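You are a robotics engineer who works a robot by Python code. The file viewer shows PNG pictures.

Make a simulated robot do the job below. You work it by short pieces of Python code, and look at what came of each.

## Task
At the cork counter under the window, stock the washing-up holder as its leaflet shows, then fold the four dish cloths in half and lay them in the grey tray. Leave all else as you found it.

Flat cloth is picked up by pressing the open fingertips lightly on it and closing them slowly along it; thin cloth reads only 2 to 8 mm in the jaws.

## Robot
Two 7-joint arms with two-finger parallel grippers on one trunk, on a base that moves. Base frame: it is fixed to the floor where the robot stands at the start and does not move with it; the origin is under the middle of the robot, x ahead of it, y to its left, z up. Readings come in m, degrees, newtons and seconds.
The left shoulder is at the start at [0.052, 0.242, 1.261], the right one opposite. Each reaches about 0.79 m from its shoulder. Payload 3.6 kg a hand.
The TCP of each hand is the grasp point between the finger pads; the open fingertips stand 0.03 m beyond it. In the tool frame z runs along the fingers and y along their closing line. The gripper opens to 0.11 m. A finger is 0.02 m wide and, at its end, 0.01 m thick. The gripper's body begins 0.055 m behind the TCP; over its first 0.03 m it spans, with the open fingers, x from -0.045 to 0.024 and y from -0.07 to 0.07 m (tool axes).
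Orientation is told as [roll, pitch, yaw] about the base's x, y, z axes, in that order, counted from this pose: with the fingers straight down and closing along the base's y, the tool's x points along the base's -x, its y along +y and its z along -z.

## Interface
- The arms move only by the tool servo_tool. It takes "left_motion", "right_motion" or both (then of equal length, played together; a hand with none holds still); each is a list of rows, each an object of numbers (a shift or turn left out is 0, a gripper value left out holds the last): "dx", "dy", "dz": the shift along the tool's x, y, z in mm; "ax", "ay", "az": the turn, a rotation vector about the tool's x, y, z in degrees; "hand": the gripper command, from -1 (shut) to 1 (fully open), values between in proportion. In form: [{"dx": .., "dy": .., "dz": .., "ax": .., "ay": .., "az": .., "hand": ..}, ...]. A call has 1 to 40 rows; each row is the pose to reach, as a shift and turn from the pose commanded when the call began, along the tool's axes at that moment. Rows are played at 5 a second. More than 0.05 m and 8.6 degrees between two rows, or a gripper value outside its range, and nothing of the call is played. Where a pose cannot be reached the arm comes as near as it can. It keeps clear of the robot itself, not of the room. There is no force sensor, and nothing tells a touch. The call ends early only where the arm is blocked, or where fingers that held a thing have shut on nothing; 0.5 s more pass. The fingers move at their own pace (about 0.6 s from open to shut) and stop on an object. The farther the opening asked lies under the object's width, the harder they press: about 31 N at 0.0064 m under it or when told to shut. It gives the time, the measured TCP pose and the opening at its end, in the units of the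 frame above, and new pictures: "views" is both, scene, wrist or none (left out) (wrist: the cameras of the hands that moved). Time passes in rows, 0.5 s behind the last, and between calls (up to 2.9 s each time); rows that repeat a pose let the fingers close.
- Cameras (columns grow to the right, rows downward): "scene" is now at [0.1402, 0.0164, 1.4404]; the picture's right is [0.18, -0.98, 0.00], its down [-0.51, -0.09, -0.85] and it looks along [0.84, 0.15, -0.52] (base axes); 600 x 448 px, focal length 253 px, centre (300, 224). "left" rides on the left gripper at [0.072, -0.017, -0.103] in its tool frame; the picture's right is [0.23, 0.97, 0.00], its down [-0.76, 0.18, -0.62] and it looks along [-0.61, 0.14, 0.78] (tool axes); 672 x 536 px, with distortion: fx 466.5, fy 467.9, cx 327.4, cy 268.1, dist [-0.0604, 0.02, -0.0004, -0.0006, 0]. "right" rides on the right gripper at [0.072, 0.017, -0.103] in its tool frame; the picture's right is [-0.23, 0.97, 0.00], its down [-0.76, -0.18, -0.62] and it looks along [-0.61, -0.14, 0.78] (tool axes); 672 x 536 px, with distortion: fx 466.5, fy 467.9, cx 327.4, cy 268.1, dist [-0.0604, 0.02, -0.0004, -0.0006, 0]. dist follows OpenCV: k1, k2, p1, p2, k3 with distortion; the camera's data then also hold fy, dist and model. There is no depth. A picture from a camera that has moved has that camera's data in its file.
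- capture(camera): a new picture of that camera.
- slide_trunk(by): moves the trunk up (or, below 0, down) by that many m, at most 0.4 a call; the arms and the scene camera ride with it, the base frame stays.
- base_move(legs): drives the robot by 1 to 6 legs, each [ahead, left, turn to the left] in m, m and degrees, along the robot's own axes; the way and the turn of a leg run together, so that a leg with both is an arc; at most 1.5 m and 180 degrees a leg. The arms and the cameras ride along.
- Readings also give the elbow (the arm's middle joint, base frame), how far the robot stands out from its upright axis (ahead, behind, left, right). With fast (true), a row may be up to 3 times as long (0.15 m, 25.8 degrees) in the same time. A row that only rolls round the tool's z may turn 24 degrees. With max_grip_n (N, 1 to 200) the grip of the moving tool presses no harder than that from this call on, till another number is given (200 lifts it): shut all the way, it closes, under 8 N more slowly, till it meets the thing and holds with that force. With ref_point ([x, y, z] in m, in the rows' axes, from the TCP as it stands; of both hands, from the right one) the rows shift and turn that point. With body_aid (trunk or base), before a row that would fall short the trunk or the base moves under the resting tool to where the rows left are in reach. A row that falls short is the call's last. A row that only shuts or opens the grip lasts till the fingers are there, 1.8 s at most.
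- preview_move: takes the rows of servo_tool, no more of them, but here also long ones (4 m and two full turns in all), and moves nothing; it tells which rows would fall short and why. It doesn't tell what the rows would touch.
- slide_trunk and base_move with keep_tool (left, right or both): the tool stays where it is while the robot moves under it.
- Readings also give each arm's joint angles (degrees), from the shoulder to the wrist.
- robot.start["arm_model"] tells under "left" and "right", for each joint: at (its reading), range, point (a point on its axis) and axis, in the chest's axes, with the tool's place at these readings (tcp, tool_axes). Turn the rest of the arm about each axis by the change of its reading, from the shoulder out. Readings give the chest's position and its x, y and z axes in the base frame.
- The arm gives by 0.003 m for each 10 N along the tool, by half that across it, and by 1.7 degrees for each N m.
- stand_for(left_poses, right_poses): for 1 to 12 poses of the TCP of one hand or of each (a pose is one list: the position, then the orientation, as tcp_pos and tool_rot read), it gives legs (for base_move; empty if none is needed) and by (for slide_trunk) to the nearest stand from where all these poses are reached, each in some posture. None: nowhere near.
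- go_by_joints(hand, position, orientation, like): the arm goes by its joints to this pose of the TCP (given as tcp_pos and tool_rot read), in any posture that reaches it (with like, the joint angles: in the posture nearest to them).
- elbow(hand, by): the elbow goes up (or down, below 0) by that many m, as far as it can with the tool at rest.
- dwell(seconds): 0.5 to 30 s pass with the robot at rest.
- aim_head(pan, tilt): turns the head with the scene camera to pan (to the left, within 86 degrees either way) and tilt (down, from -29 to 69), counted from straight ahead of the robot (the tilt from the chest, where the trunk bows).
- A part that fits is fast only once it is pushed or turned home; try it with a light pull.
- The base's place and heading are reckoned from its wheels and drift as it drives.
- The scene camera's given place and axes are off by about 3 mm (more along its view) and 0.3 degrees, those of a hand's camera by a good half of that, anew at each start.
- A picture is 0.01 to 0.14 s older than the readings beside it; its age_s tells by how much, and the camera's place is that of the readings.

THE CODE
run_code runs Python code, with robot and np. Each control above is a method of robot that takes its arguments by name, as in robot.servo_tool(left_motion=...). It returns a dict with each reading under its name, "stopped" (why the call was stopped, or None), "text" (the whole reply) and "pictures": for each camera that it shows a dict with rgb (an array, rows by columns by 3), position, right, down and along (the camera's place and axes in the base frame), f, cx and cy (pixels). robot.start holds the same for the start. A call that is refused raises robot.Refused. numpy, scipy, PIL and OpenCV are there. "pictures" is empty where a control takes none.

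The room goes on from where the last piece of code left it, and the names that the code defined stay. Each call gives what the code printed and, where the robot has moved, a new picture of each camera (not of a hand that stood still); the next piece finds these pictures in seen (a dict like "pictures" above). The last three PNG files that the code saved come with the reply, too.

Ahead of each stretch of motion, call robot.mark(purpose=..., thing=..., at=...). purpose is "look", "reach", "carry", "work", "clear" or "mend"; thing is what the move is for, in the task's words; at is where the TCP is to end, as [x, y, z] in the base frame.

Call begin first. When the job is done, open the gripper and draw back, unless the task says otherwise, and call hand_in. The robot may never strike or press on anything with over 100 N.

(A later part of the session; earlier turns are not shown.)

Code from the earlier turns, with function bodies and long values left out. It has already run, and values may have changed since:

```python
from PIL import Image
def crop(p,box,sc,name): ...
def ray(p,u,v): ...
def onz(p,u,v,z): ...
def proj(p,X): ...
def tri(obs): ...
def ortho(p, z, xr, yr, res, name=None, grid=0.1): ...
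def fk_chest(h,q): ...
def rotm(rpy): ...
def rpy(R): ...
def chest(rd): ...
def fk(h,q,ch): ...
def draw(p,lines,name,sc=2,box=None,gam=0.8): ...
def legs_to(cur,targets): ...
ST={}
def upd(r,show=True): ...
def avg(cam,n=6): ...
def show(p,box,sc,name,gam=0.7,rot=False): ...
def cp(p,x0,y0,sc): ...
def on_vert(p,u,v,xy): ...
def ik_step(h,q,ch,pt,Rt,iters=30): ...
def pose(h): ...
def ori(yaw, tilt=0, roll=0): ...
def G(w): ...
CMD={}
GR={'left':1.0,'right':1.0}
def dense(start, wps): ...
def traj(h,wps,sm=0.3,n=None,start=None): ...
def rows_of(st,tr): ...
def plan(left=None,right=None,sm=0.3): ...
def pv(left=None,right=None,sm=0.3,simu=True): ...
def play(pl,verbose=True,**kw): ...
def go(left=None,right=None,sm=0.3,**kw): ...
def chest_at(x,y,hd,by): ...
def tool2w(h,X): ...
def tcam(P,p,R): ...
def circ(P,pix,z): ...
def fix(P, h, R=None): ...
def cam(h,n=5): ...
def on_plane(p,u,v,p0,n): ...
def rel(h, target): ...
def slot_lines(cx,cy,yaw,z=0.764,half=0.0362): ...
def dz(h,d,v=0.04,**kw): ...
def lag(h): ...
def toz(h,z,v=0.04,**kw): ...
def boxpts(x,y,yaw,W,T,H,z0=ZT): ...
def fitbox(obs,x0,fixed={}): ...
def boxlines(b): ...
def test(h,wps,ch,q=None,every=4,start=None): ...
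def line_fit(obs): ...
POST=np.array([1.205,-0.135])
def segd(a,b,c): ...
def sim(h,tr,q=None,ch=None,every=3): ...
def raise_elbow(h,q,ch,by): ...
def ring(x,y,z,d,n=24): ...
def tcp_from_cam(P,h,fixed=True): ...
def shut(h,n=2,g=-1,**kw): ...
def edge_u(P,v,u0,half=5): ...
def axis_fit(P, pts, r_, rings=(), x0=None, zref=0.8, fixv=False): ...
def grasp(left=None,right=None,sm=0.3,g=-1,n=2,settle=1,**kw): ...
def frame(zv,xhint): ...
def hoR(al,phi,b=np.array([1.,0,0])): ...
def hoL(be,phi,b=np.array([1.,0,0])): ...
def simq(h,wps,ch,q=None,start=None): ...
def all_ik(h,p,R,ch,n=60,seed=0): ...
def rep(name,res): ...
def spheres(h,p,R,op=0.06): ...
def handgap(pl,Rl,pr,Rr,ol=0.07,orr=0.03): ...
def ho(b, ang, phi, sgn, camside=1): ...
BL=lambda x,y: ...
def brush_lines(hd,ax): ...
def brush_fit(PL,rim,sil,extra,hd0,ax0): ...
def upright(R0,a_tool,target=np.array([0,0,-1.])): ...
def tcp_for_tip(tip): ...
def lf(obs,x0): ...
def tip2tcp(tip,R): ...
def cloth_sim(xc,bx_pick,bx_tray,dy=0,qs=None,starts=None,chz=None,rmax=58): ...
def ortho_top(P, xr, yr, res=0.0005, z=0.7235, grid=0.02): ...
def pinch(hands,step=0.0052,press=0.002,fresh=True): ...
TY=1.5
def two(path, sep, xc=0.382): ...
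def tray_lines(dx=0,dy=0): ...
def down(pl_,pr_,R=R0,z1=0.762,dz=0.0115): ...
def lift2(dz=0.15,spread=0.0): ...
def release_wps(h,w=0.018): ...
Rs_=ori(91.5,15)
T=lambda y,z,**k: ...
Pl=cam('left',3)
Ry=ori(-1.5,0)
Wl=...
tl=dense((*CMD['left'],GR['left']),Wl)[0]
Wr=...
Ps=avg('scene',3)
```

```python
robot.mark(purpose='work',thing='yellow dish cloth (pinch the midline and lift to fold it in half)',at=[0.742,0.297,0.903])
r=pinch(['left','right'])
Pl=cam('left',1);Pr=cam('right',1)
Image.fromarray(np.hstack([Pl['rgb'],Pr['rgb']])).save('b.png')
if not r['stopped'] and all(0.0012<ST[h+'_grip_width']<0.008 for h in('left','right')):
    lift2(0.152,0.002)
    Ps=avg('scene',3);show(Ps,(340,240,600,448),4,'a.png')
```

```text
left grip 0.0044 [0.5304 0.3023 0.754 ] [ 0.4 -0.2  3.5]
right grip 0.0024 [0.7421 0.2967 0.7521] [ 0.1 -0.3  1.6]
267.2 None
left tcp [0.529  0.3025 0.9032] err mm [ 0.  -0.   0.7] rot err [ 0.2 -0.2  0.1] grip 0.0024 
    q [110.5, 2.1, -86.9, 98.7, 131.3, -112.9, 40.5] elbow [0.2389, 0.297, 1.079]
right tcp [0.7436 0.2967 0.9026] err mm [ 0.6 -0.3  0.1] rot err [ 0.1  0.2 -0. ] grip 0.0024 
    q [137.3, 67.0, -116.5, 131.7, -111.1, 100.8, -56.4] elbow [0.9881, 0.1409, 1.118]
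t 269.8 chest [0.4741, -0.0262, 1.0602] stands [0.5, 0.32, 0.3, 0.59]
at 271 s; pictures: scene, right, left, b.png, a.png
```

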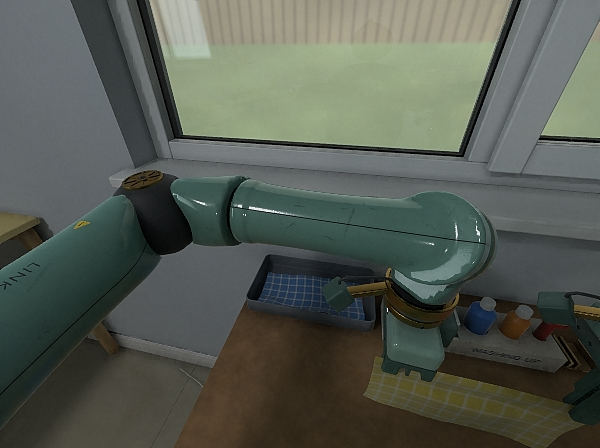

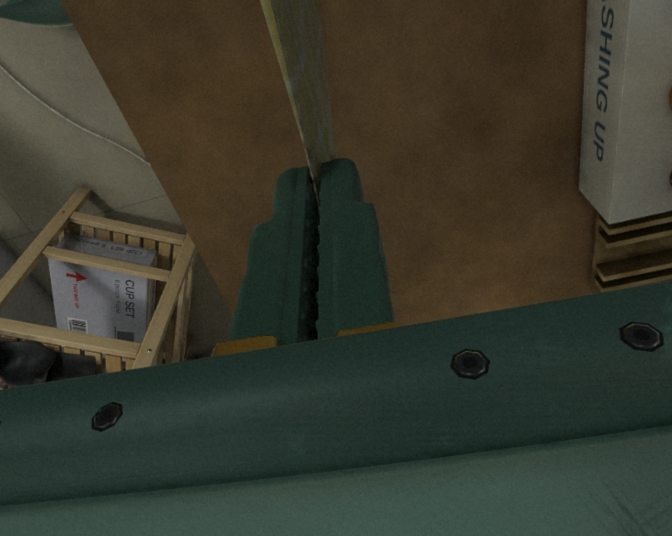

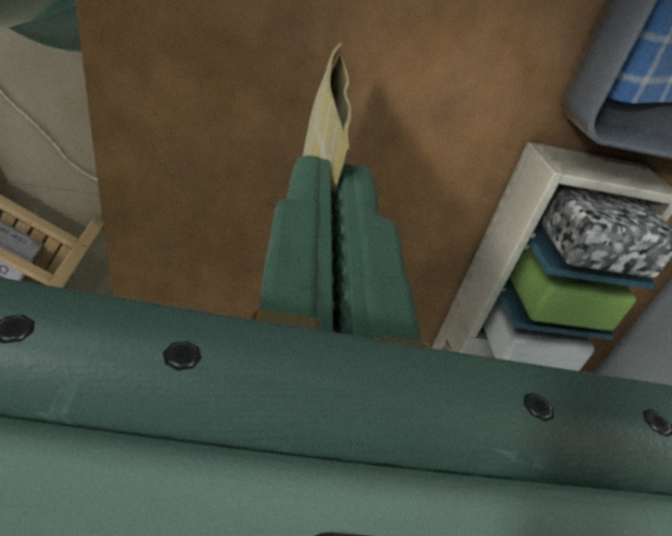

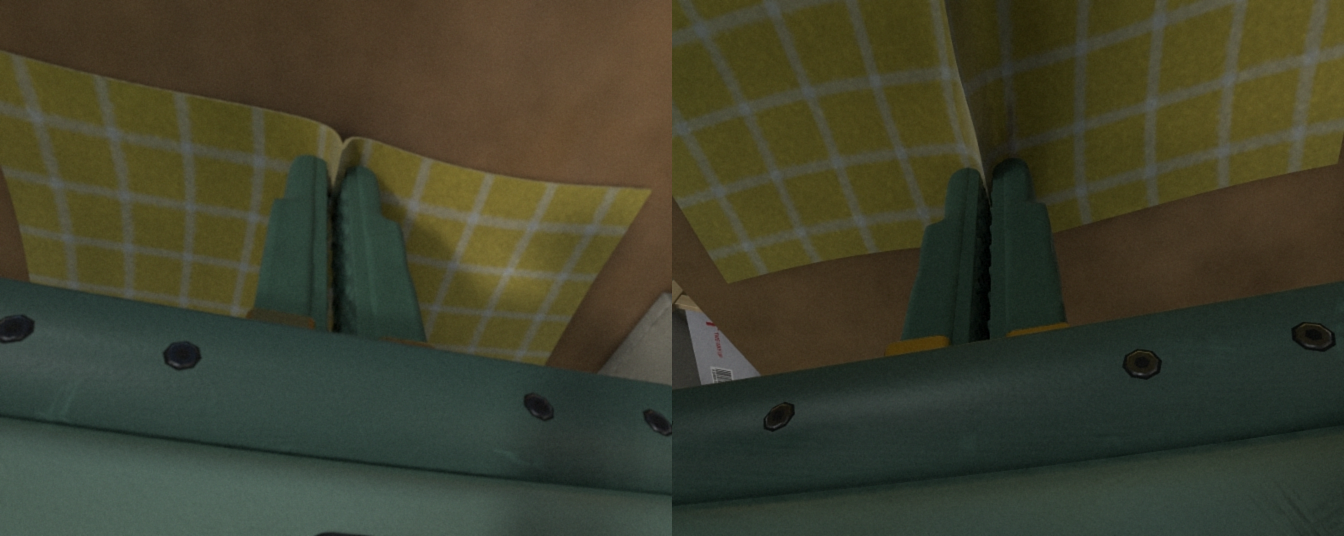

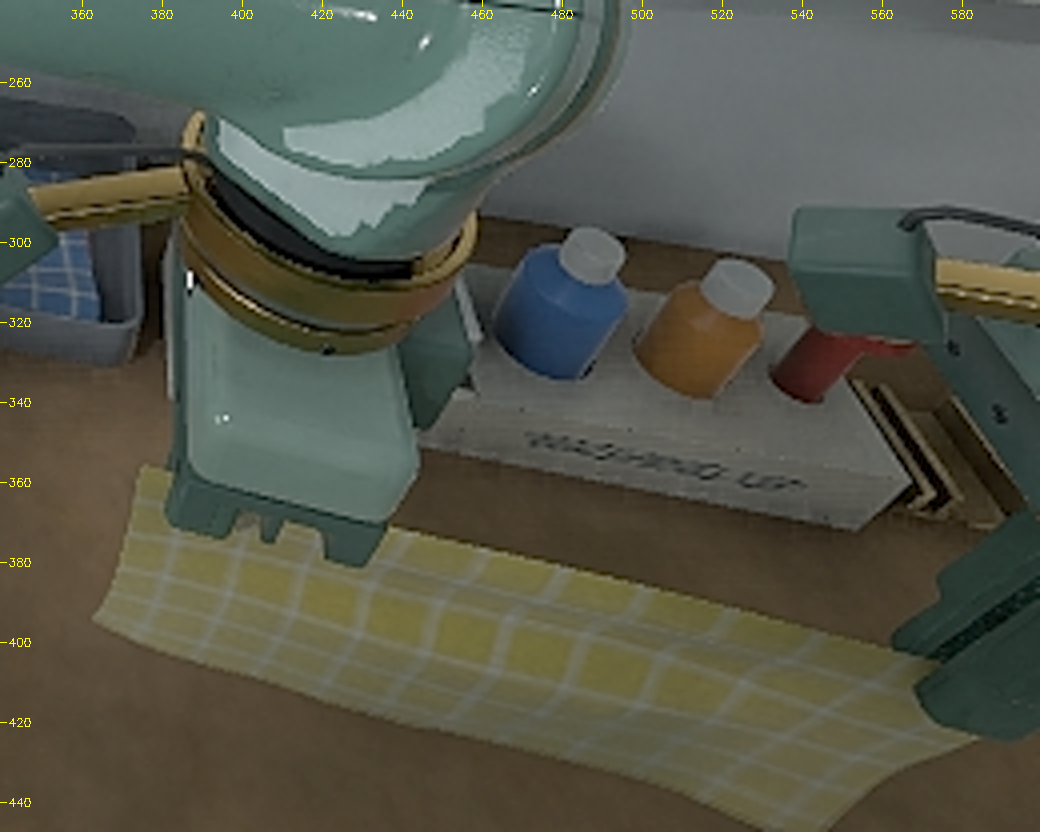

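```python
sep=float(np.linalg.norm(CMD['left'][0]-CMD['right'][0]));print(sep)
carry=[(0.325,0.879,4,dict(x=0.50,v=0.16)),(0.365,0.883,14,dict(x=0.41,v=0.15)),(0.43,0.888,32,dict(v=0.12)),(0.52,0.881,54,dict(v=0.1)),(0.585,0.860,60,dict(v=0.07))]
drape=[(0.577,0.839,57,dict(v=0.05)),(0.543,0.799,53,dict(v=0.06)),(0.510,0.773,51,dict(v=0.06)),(0.488,0.762,50,dict(v=0.05))]
W=two(carry+drape,sep,0.381)
pv(W['left'],W['right'],0.4)
```

```text
0.21407066590264084
left 34 rows
0 p [0.521 0.304 0.903] q [ 110.    4.  -87.  100.  131. -113.   40.] err 0.000 elb [0.23 0.3  1.08] wr [0.52 0.3  1.09]
3 p [0.437 0.314 0.907] q [ 111.   19.  -87.  112.  130. -114.   40.] err 0.000 elb [0.15 0.29 1.08] wr [0.44 0.31 1.1 ]
6 p [0.35  0.337 0.91 ] q [ 109.   35.  -84.  121.  125. -116.   34.] err 0.000 elb [0.07 0.25 1.07] wr [0.35 0.31 1.1 ]
9 p [0.289 0.382 0.913] q [ 103.   46.  -79.  125.  108. -114.   24.] err 0.000 elb [0.02 0.22 1.04] wr [0.29 0.31 1.09]
12 p [0.275 0.442 0.908] q [  93.   47.  -75.  123.   80. -105.   15.] err 0.000 elb [0.01 0.21 1.01] wr [0.28 0.32 1.05]
15 p [0.275 0.497 0.897] q [ 87.  45. -75. 117.  55. -92.   9.] err 0.000 elb [0.02 0.21 0.98] wr [0.28 0.34 1.01]
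18 p [0.275 0.536 0.883] q [ 85.  42. -76. 108.  45. -83.   6.] err 0.000 elb [0.04 0.22 0.97] wr [0.28 0.37 0.98]
21 p [0.275 0.551 0.862] q [ 84.  40. -77. 103.  41. -79.   4.] err 0.000 elb [0.05 0.22 0.96] wr [0.28 0.39 0.96]
24 p [0.275 0.532 0.835] q [ 82.  41. -78. 106.  42. -80.   6.] err 0.000 elb [0.04 0.21 0.95] wr [0.28 0.38 0.94]
27 p [0.275 0.507 0.81 ] q [ 79.  43. -79. 109.  42. -82.   8.] err 0.000 elb [0.03 0.2  0.94] wr [0.28 0.36 0.93]
30 p [0.275 0.48  0.79 ] q [ 76.  44. -80. 113.  40. -84.  11.] err 0.000 elb [0.03 0.19 0.94] wr [0.28 0.33 0.91]
33 p [0.275 0.462 0.781] q [ 74.  46. -81. 116.  40. -86.  13.] err 0.000 elb [0.02 0.18 0.93] wr [0.28 0.32 0.9 ]
least distance to shelf post 0.812
right 34 rows
0 p [0.735 0.299 0.903] q [ 137.   65. -116.  131. -111.  100.  -55.] err 0.000 elb [0.98 0.15 1.12] wr [0.73 0.3  1.09]
3 p [0.652 0.316 0.907] q [ 132.   48. -110.  128. -108.   95.  -41.] err 0.000 elb [0.92 0.22 1.14] wr [0.65 0.31 1.1 ]
6 p [0.565 0.342 0.91 ] q [ 129.   32. -106.  120. -112.   92.  -30.] err 0.000 elb [0.85 0.27 1.15] wr [0.57 0.31 1.1 ]
9 p [0.504 0.387 0.913] q [ 129.   20. -107.  113. -123.   89.  -21.] err 0.000 elb [0.78 0.29 1.16] wr [0.51 0.31 1.09]
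12 p [0.488 0.447 0.908] q [ 128.   15. -113.  110. -142.   85.  -11.] err 0.000 elb [0.76 0.29 1.16] wr [0.49 0.32 1.05]
15 p [0.489 0.502 0.897] q [ 126.   11. -121.  104. -158.   81.   -1.] err 0.000 elb [0.74 0.3  1.15] wr [0.49 0.35 1.01]
18 p [0.489 0.541 0.883] q [ 124.    8. -126.   96. -161.   75.    3.] err 0.000 elb [0.73 0.3  1.13] wr [0.49 0.38 0.98]
21 p [0.489 0.557 0.862] q [ 121.    7. -127.   91. -162.   71.    4.] err 0.000 elb [0.72 0.31 1.12] wr [0.49 0.4  0.96]
24 p [0.489 0.537 0.835] q [ 119.    7. -128.   93. -162.   72.    5.] err 0.000 elb [0.72 0.31 1.11] wr [0.49 0.38 0.94]
27 p [0.489 0.513 0.81 ] q [ 118.    6. -130.   96. -163.   74.    9.] err 0.000 elb [0.72 0.31 1.1 ] wr [0.49 0.36 0.93]
30 p [0.489 0.485 0.79 ] q [ 119.    4. -133.  100. -163.   75.   14.] err 0.000 elb [0.71 0.31 1.1 ] wr [0.49 0.34 0.91]
33 p [0.489 0.468 0.781] q [ 120.    3. -135.  103. -164.   76.   17.] err 0.000 elb [0.7  0.31 1.11] wr [0.49 0.32 0.9 ]
least distance to shelf post 0.362
every row is in reach
at 271 s; pictures: scene
```

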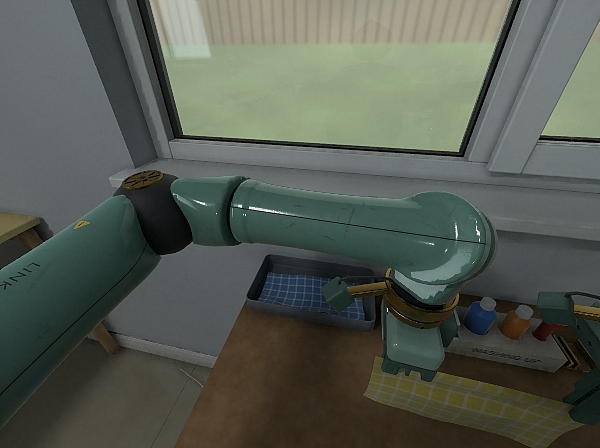

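```python
robot.mark(purpose='carry',thing='yellow dish cloth',at=[0.489,0.468,0.781])
W=two(carry,sep,0.381)
go(W['left'],W['right'],0.4)
Ps=avg('scene',3);Pl=cam('left',3);Pr=cam('right',3)
a=show(Pl,(40,0,400,200),3,None);b=show(Pr,(40,60,400,260),3,None);Image.fromarray(np.vstack([a,b])).save('a.png');show(Ps,(220,200,420,350),5,'b.png')
```

```text
left tcp [0.2741 0.5565 0.8751] err mm [-0.6  0.3  0.1] rot err [-0.1  0.2  0. ] grip 0.0024 
    q [84.9, 40.0, -76.9, 103.6, 40.6, -78.9, 4.2] elbow [0.0451, 0.2201, 0.9662]
right tcp [0.4887 0.5628 0.8744] err mm [ 0.   1.  -0.6] rot err [-0.1  0.2 -0.1] grip 0.0024 
    q [121.6, 7.8, -126.0, 90.9, -163.7, 72.2, 3.7] elbow [0.7239, 0.3069, 1.1199]
t 275.3 chest [0.4738, -0.0256, 1.0598] stands [0.72, 0.32, 0.49, 0.33]
at 276 s; pictures: scene, right, left, a.png, b.png
```

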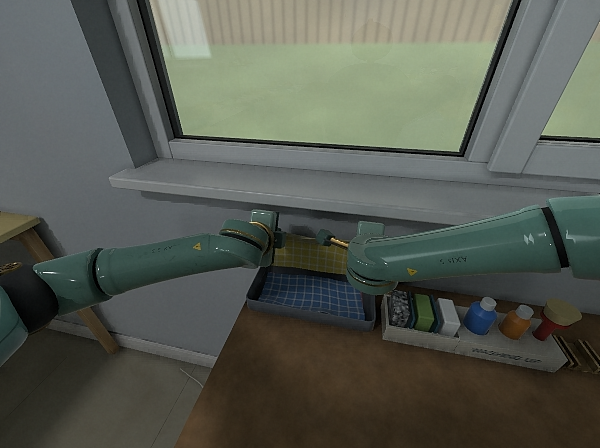

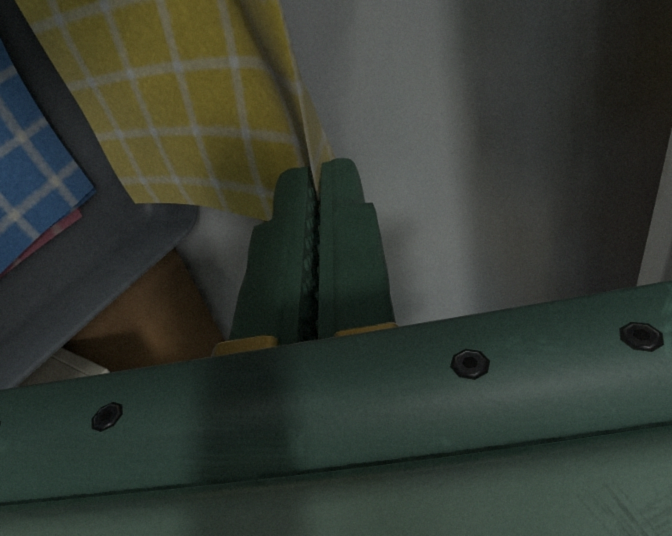

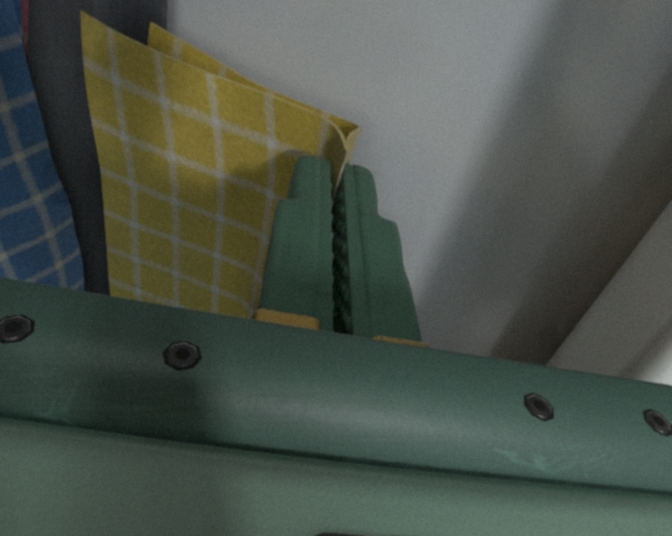

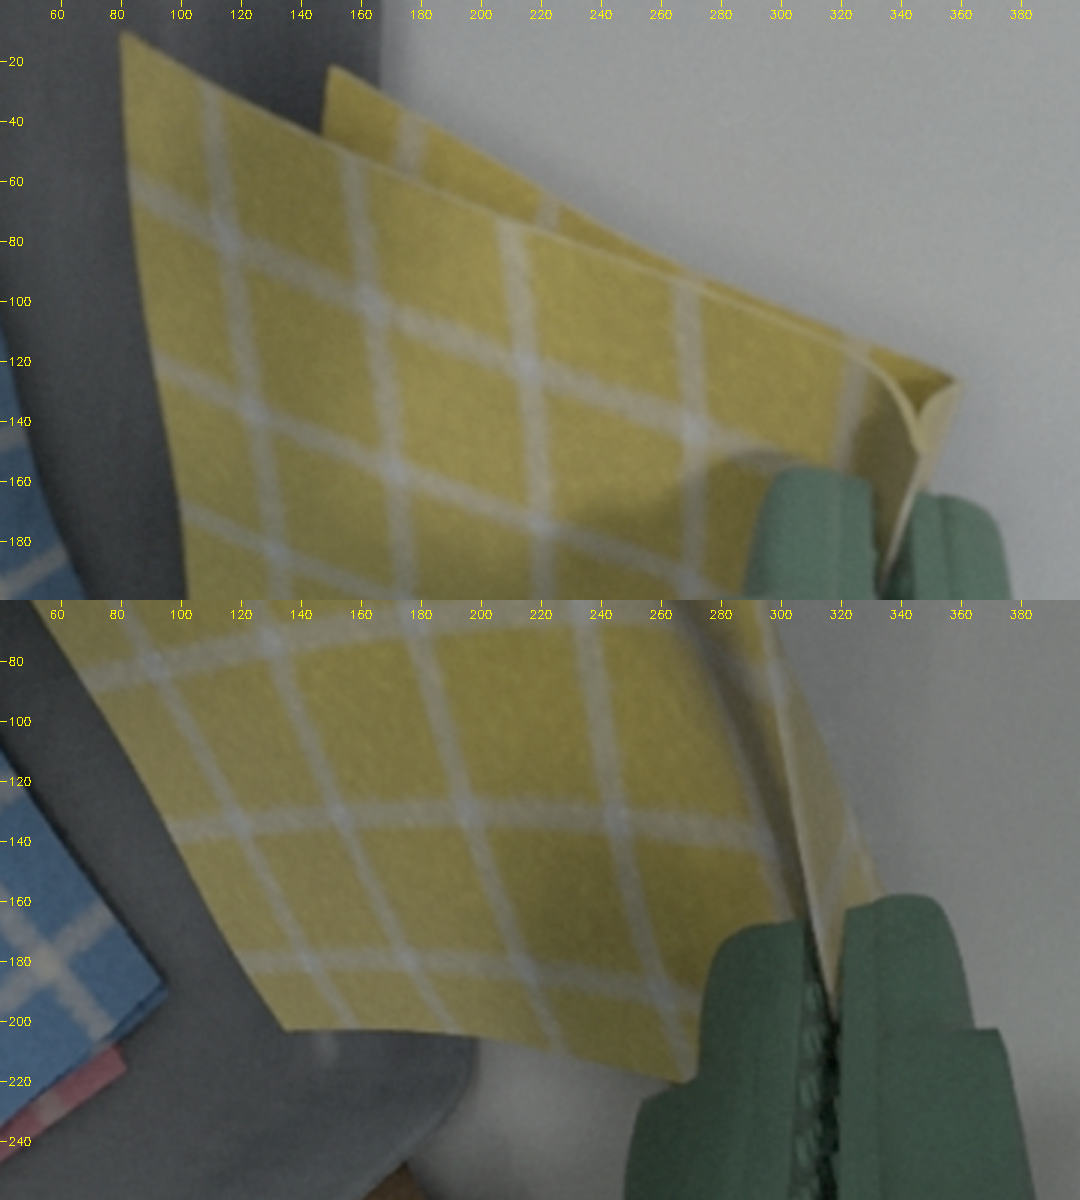

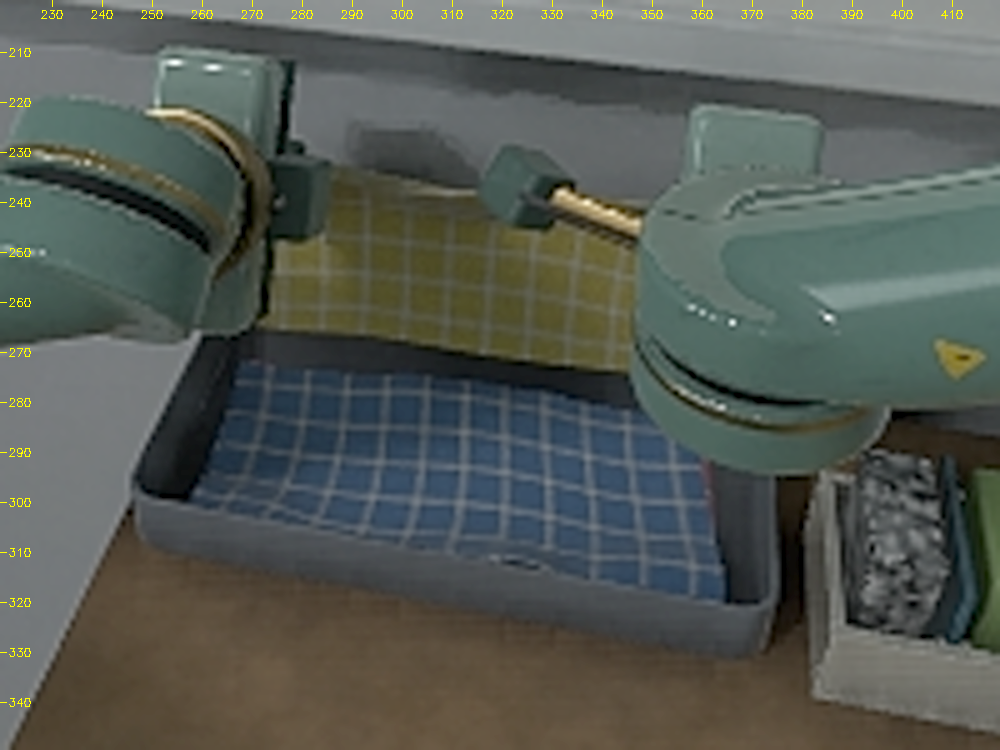

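```python
drape=[(0.578,0.839,56,dict(v=0.05)),(0.544,0.799,51,dict(v=0.06)),(0.510,0.772,48,dict(v=0.06)),(0.486,0.761,47,dict(v=0.05))]
W=two(drape,sep,0.381)
go(W['left'],W['right'],0.3)
Ps=avg('scene',3);Pl=cam('left',3);Pr=cam('right',3)
a=ortho_top(Pl,(0.21,0.40),(0.43,0.63),res=0.0003,z=0.734);b=ortho_top(Pr,(0.37,0.56),(0.43,0.63),res=0.0003,z=0.734)
Image.fromarray(np.hstack([a,b])).save('a.png');show(Ps,(220,220,420,360),5,'b.png')
```

```text
left tcp [0.274  0.4617 0.7822] err mm [-0.6  0.4  0.7] rot err [-0.1  0.3 -0.2] grip 0.0024 
    q [76.1, 45.4, -81.0, 115.6, 45.3, -86.7, 12.0] elbow [0.023, 0.1869, 0.9379]
right tcp [0.4888 0.4671 0.7817] err mm [0.2 0.2 0.2] rot err [ 0.3 -0.2  0.1] grip 0.0024 
    q [115.6, 7.3, -128.1, 102.6, -163.8, 78.9, 8.2] elbow [0.722, 0.3121, 1.087]
t 279.6 chest [0.4741, -0.0262, 1.0604] stands [0.62, 0.32, 0.51, 0.32]
at 280 s; pictures: scene, right, left, a.png, b.png
```

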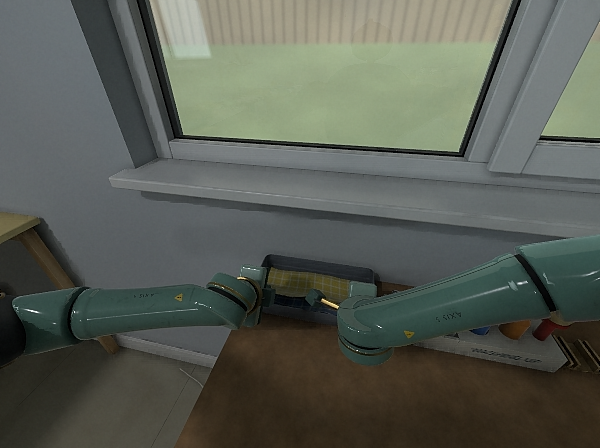

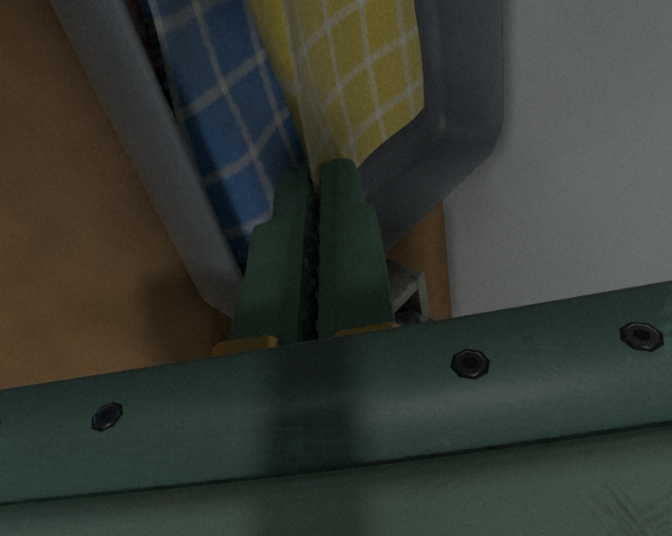

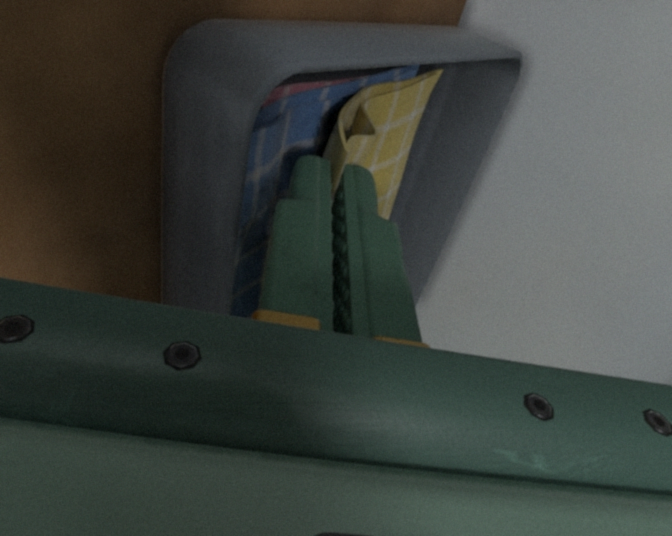

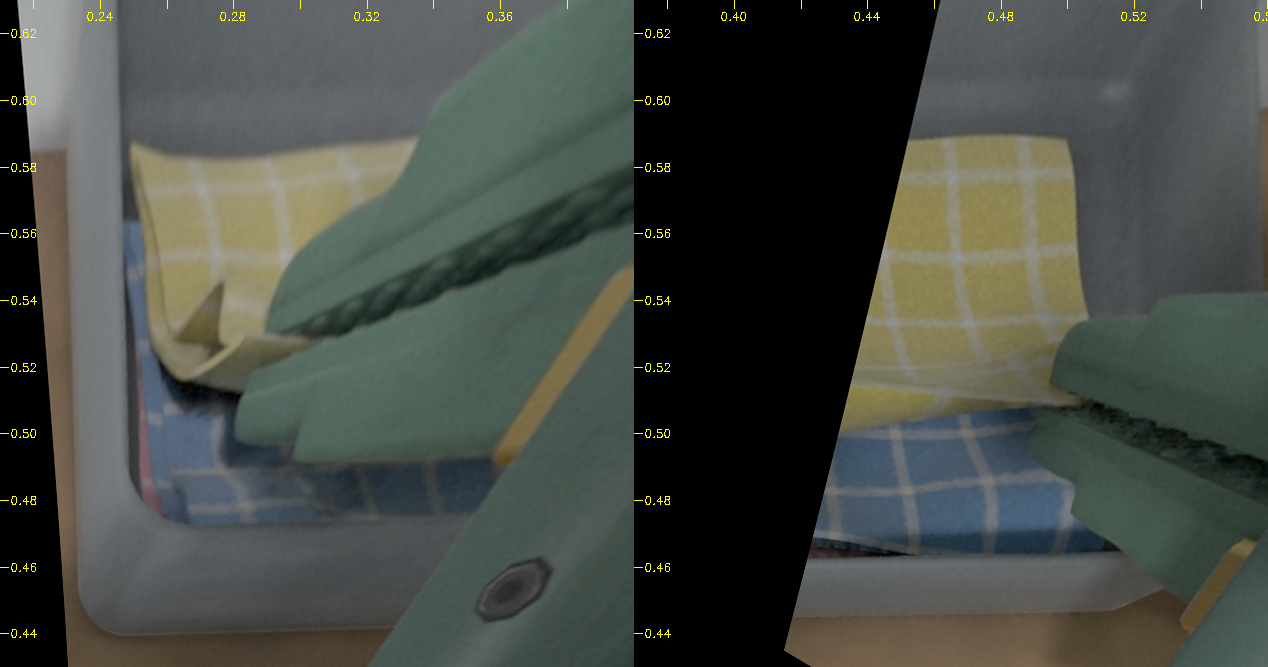

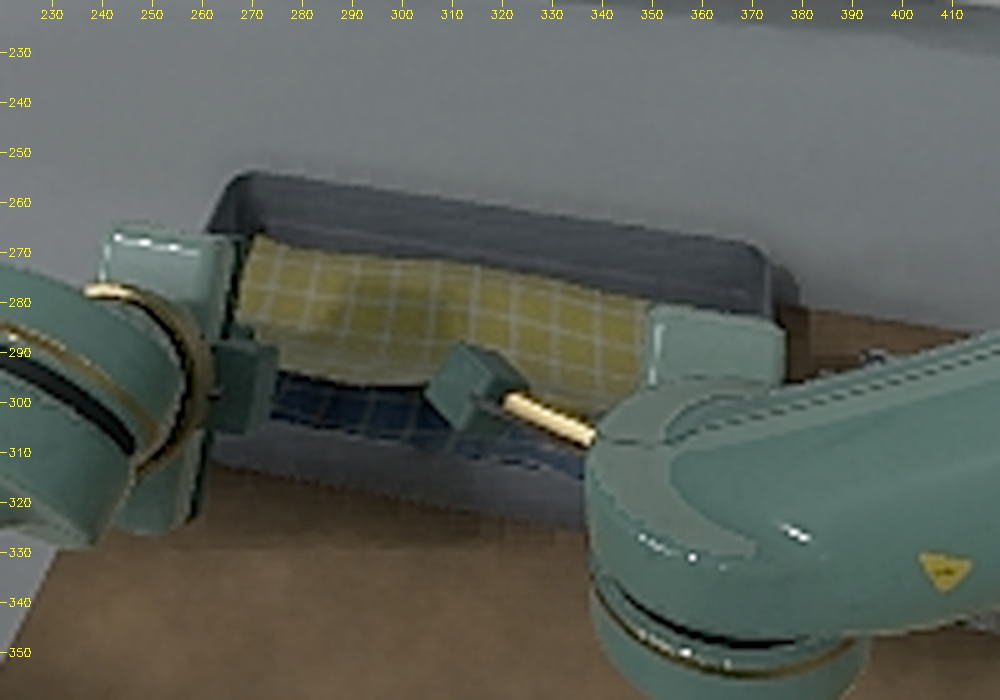

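```python
def release2(h,w=0.015):
    p,R=CMD[h];q=p+0.006*R[:,1]
    return [dict(p=p,R=R,g=G(w),t=0.01),dict(p=q,t=0.2),dict(p=q,t=0.35),dict(p=q-0.035*R[:,2],v=0.06),dict(p=p+[0,-0.05,0.065],R=ori(TY,0,28),g=G(0.03),v=0.12)]
robot.mark(purpose='clear',thing='yellow dish cloth',at=[0.489,0.417,0.847])
r=go(release2('left'),release2('right'),0.2)
Ps=avg('scene',3);Pl=cam('left',3);Pr=cam('right',3)
a=ortho_top(Pl,(0.21,0.40),(0.43,0.63),res=0.0003,z=0.735);b=ortho_top(Pr,(0.37,0.56),(0.43,0.63),res=0.0003,z=0.735)
Image.fromarray(np.hstack([a,b])).save('a.png');show(Ps,(220,220,420,360),5,'b.png')
```

```text
left tcp [0.274  0.411  0.8467] err mm [-0.6 -0.3  0.2] rot err [ 0.1 -0.1 -0.1] grip 0.0303 
    q [87.8, 47.3, -75.9, 122.3, 86.4, -106.3, 15.0] elbow [0.015, 0.2001, 0.9869]
right tcp [0.4886 0.4175 0.8463] err mm [ 0.   0.6 -0.2] rot err [-0.2 -0.2 -0.1] grip 0.0306 
    q [125.0, 12.9, -117.5, 108.3, -131.4, 77.9, -9.8] elbow [0.75, 0.2999, 1.1399]
t 282.1 chest [0.4738, -0.0259, 1.0596] stands [0.58, 0.32, 0.52, 0.35]
at 282 s; pictures: scene, right, left, a.png, b.png
```

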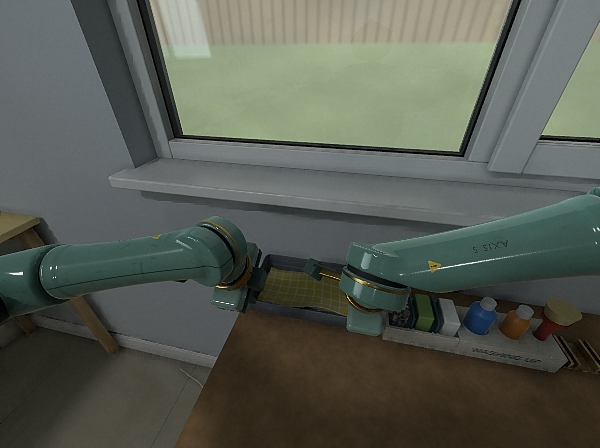

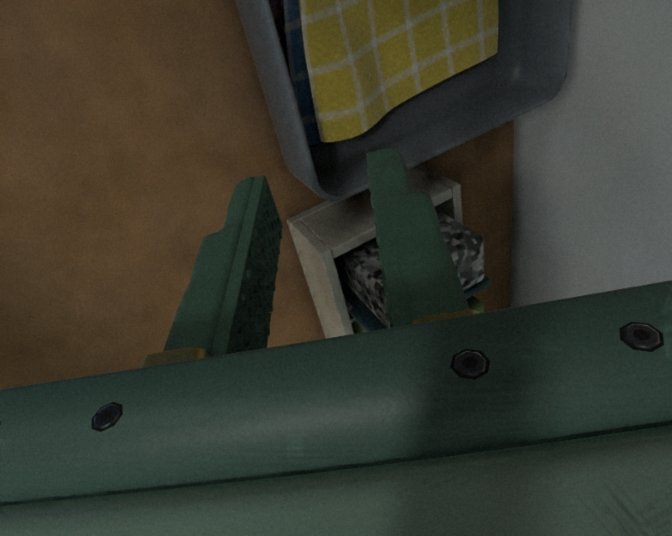

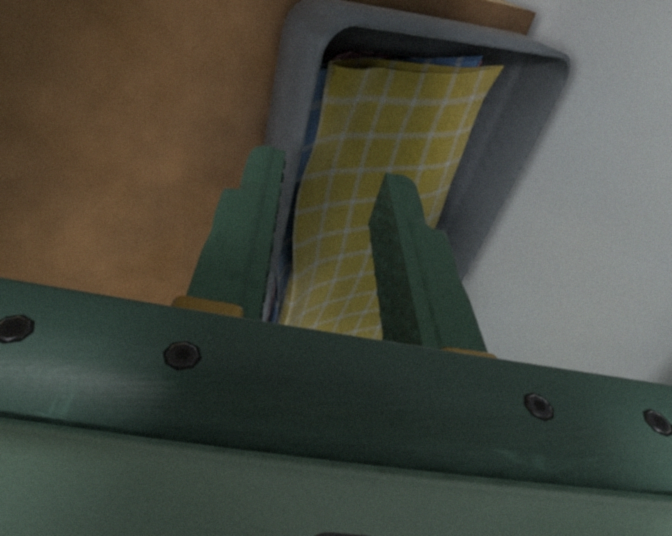

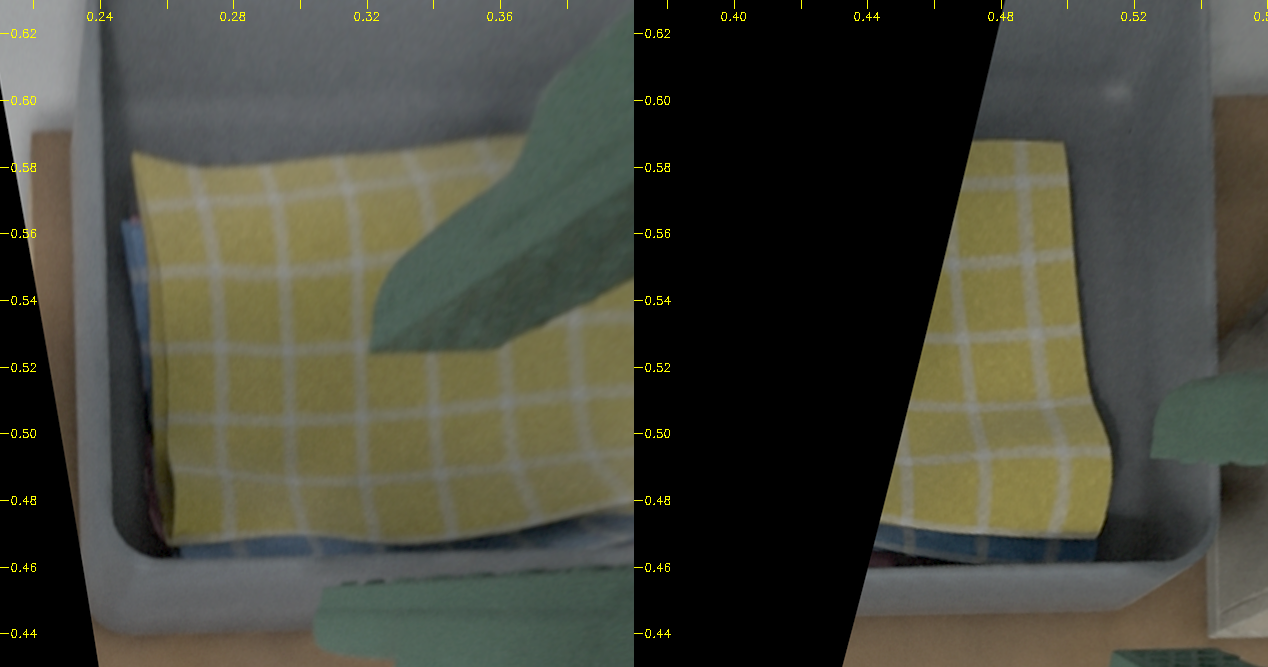

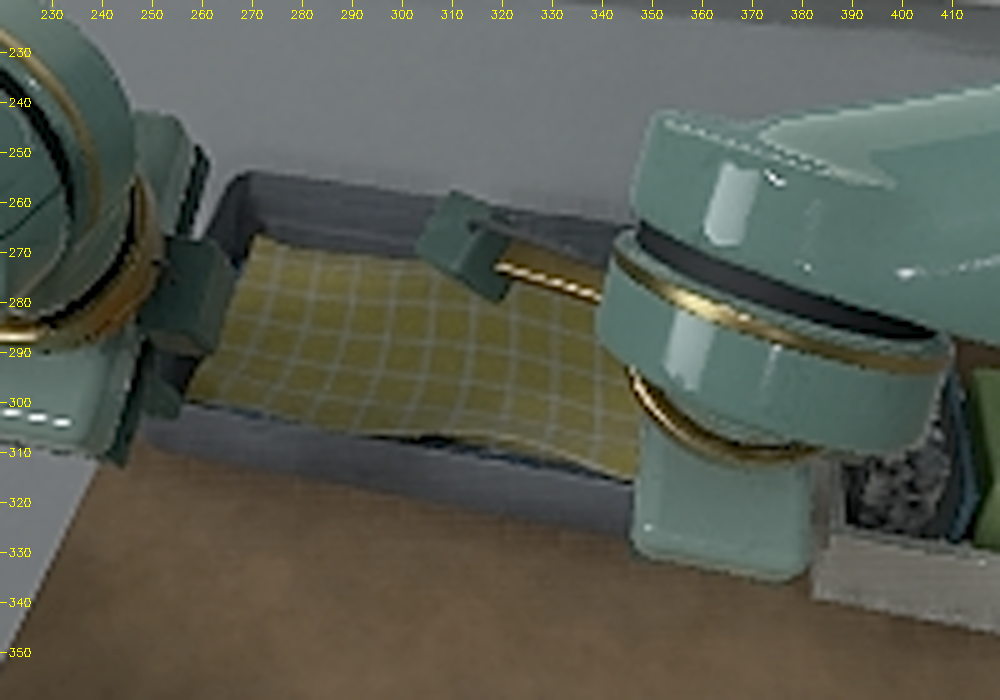

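```python
ch0=chest(ST); print(ch0)
d=np.array([0.711-ST['robot x, y, heading'][0],-0.121-ST['robot x, y, heading'][1],0])
ch1=(ch0[0]+d,)+tuple(ch0[1:])
def rep(h,wps,ch,q,start):
    q,end,em,mm,E,n=simq(h,wps,ch,q,start)
    dm=min(min(segd(p[1],p[3],POST),segd(p[3],p[5],POST)) for p in E)
    print(h,'q',q.round(0),'err %.3f'%em,'margins',mm.round(0),'elbow',E[-1][3].round(2),'post %.3f'%dm,n);return q,end
R0=ori(0,0)
qr,er=rep('right',[dict(p=[0.60,0.325,0.85],R=R0)],ch0,None,None)
ql,el=rep('left',[dict(p=[0.33,0.325,0.85],R=R0)],ch0,None,None)
er=(er[0]+d,er[1]);el=(el[0]+d,el[1])
qr1,er1=rep('right',[dict(p=[1.072,0.313,0.83],R=R0)],ch1,qr,er)
qr2,er2=rep('right',[dict(p=[1.072,0.313,0.75],R=R0)],ch1,qr1,er1)
qr3,er3=rep('right',[dict(p=[0.812,0.313,0.75],R=R0)],ch1,qr2,er2)
qr4,er4=rep('right',[dict(p=[1.015,0.313,0.83],R=R0),dict(p=[1.015,0.313,0.75]),dict(p=[1.015,0.313,0.90])],ch1,qr3,er3)
ql1,el1=rep('left',[dict(p=[0.80,0.313,0.83],R=R0),dict(p=[0.80,0.313,0.75]),dict(p=[0.8,0.313,0.90])],ch1,ql,el)
```

```text
(array([ 0.4738, -0.0259,  1.0596]), array([[-0.031 , -0.9995, -0.0094],
       [ 0.9582, -0.0324,  0.2844],
       [-0.2845, -0.0002,  0.9587]]))
right q [ 128.   35. -117.  122. -106.   82.  -31.] err 0.000 margins [ 42.  38.  30.  22.  34.  82. 141.] elbow [0.86 0.26 1.14] post 0.493 6
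left q [  98.   38.  -83.  119.  124. -116.   28.] err 0.000 margins [ 72.  61.  64.  22.  40.  48. 144.] elbow [0.05 0.24 1.02] post 0.980 6
right q [ 143.   80. -137.  125. -119.   93.  -74.] err 0.000 margins [27. 60. 10. 16. 45. 71. 98.] elbow [1.25 0.09 1.08] post 0.207 8
right q [ 128.   75. -138.  120. -121.   75.  -64.] err 0.000 margins [ 29.  68.   9.  20.  43.  73. 100.] elbow [1.24 0.12 1.07] post 0.208 4
right q [ 115.   28. -123.  120. -118.   72.  -17.] err 0.000 margins [ 42.  51.   9.  18.  43.  89. 111.] elbow [1.06 0.3  1.08] post 0.231 8
right q [ 153.   69. -135.  128. -108.   96.  -65.] err 0.000 margins [ 17.  54.   9.  15.  45.  68. 107.] elbow [1.23 0.12 1.13] post 0.229 13
left q [ 107.   -6.  -84.   90.  130. -118.   43.] err 0.000 margins [ 63.  17.  56.  25.  34.  46. 129.] elbow [0.51 0.3  1.06] post 0.604 14
at 282 s; pictures: none, as the robot has not moved
```

```python
robot.mark(purpose='reach',thing='green dish cloth',at=[1.072,0.313,0.753])
R0=ori(0,0)
r=go([dict(p=[0.29,0.365,0.85],R=ori(1,0,12),v=0.15),dict(p=[0.335,0.32,0.845],R=R0,g=G(0.056),v=0.16)],[dict(p=[0.515,0.365,0.85],R=ori(1,0,12),v=0.15),dict(p=[0.60,0.32,0.845],R=R0,g=G(0.08),v=0.16)],0.3)
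assert not r['stopped']
legs=legs_to(ST['robot x, y, heading'],[(0.711,-0.121,92)]);print(legs)
r=robot.base_move(legs=legs);upd(r,False);CMD.clear()
print(r['stopped'],r['robot x, y, heading'],r['stands out'],pose('left')[0],pose('right')[0])
Ps=avg('scene',3);Pr=cam('right',3)
Image.fromarray(ortho_top(Pr,(0.8,1.35),(0.12,0.55),res=0.0006)).save('a.png')
```

```text
left tcp [0.3342 0.3195 0.8459] err mm [-0.8 -0.5  0.9] rot err [ 0.2  0.1 -0.1] grip 0.0561 
    q [98.3, 37.6, -84.3, 120.4, 122.8, -115.2, 28.5] elbow [0.0559, 0.2418, 1.02]
right tcp [0.6    0.3194 0.8451] err mm [ 0.  -0.6  0.1] rot err [0.1 0.1 0.2] grip 0.0796 
    q [126.2, 35.7, -116.1, 122.9, -107.6, 82.3, -29.4] elbow [0.8669, 0.2629, 1.133]
t 284.1 chest [0.474, -0.026, 1.0597] stands [0.51, 0.32, 0.47, 0.47]
[[-0.0006, -0.2314, 0.0]]
None [0.7112, -0.1261, 92.0] [0.51, 0.32, 0.47, 0.47] [0.5639 0.3244 0.8457] [0.8297 0.3243 0.8447]
at 286 s; pictures: scene, right, left, a.png
```

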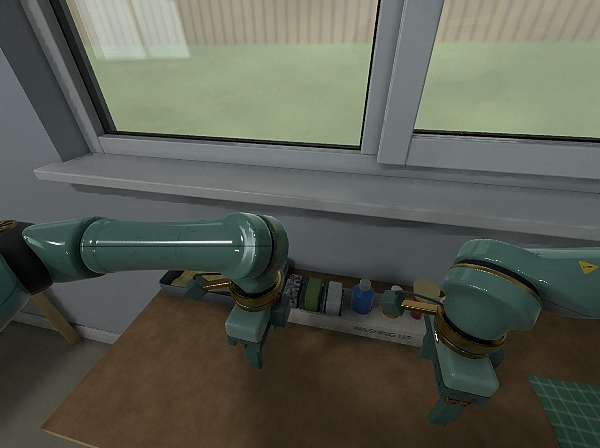

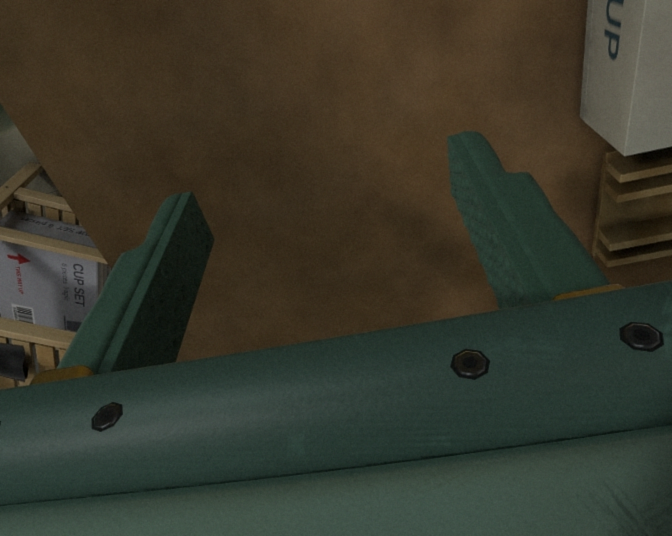

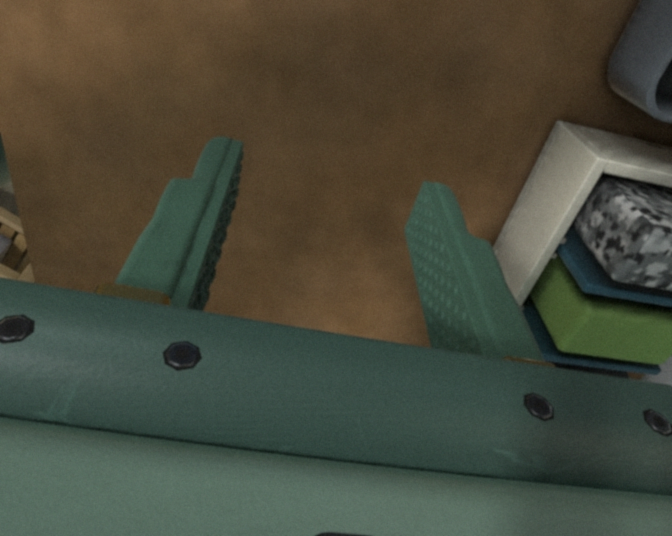

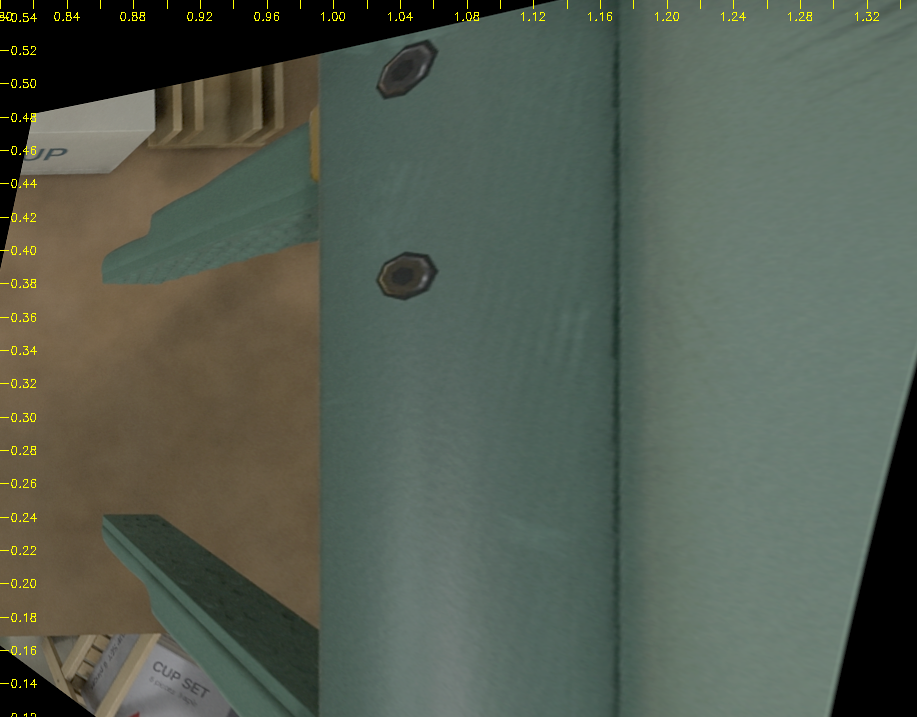

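```python
print(onz(Ps,528,377,0.7235),onz(Ps,562,446,0.7235))
Wr=[dict(p=[1.066,0.313,0.825],R=R0,g=G(0.08),v=0.18)]
pv(None,Wr)
go(None,Wr,0.35)
Pr=cam('right',3);Ps=avg('scene',3)
Image.fromarray(ortho_top(Pr,(0.98,1.24),(0.14,0.48),res=0.0004)).save('a.png')
```

```text
[1.0408 0.4339 0.7235] [1.0429 0.3306 0.7235]
right 9 rows
0 p [0.84  0.324 0.844] q [ 127.   37. -117.  124. -108.   82.  -31.] err 0.000 elb [1.11 0.26 1.13] wr [0.84 0.32 1.03]
3 p [0.932 0.319 0.836] q [ 131.   54. -125.  128. -111.   83.  -43.] err 0.000 elb [1.18 0.2  1.12] wr [0.93 0.32 1.03]
6 p [1.028 0.315 0.828] q [ 138.   72. -133.  127. -116.   88.  -63.] err 0.000 elb [1.23 0.12 1.1 ] wr [1.03 0.31 1.02]
8 p [1.066 0.313 0.825] q [ 140.   79. -135.  124. -119.   91.  -72.] err 0.000 elb [1.24 0.09 1.08] wr [1.07 0.31 1.02]
least distance to shelf post 0.209
every row is in reach
right tcp [1.0646 0.3124 0.8245] err mm [-1.4 -0.6 -0.5] rot err [-0.   0.2  0.2] grip 0.0796 
    q [129.8, 80.4, -123.3, 124.3, -121.1, 94.8, -73.9] elbow [1.244, 0.091, 1.0699]
t 288.4 chest [0.7024, -0.0217, 1.0597] stands [0.51, 0.32, 0.47, 0.62]
at 288 s; pictures: scene, right, a.png
```

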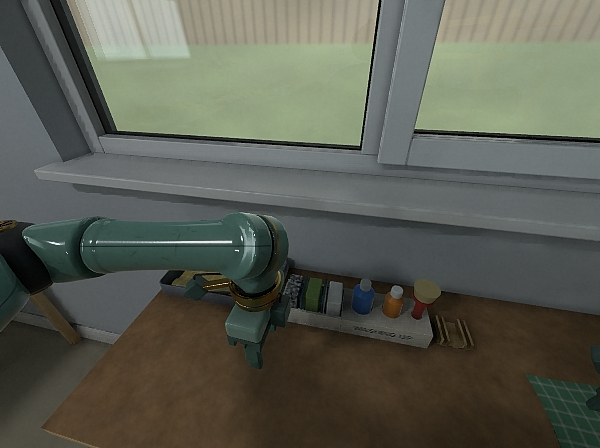

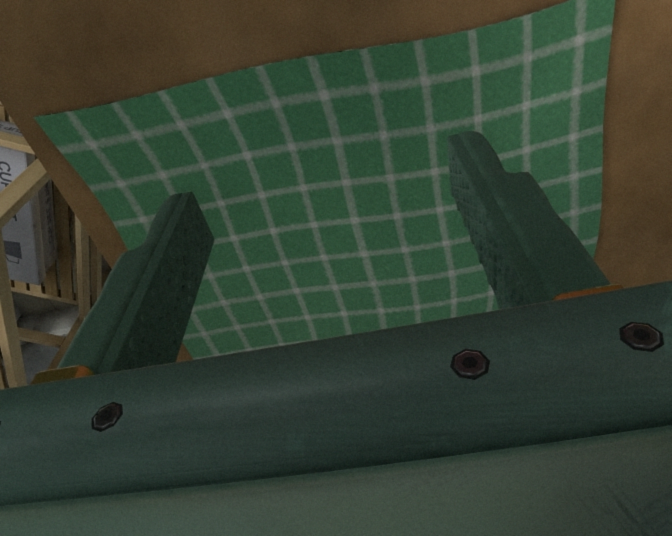

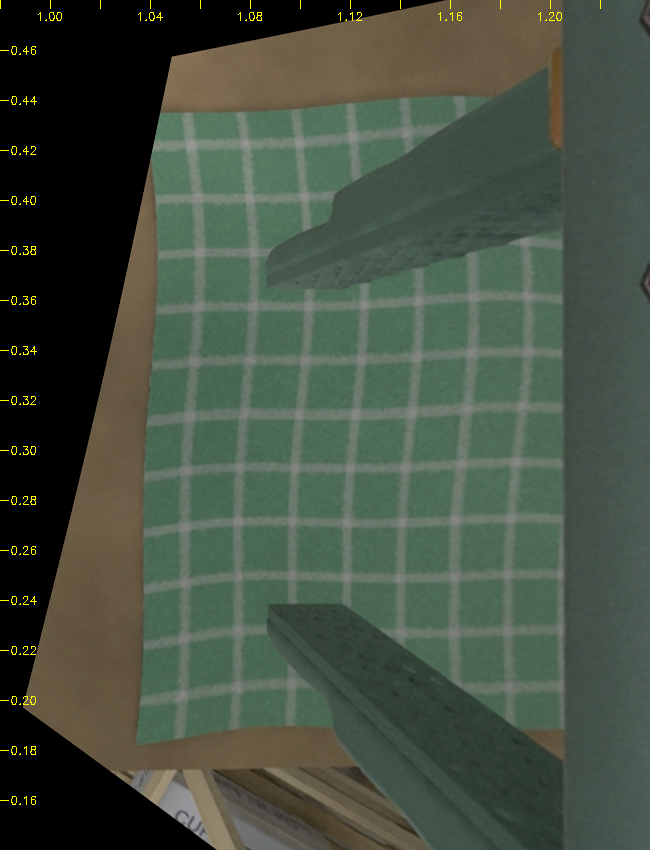

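```python
go(None,[dict(p=[1.061,0.311,0.79],g=1,v=0.08),dict(p=[1.061,0.311,0.762],v=0.08),dict(p=[1.061,0.311,0.7495],v=0.025)],0.2)
print((lag('right')*1000).round(1))
```

```text
right tcp [1.0603 0.3111 0.7519] err mm [-0.7  0.1  2.4] rot err [ 0.1  0.2 -0.2] grip 0.1085 
    q [117.5, 76.5, -125.2, 121.1, -123.6, 80.0, -64.7] elbow [1.2381, 0.1121, 1.056]
t 290.3 chest [0.7022, -0.0221, 1.0599] stands [0.51, 0.32, 0.47, 0.61]
[-0.7  0.1  2.4]
at 290 s; pictures: scene, right
```

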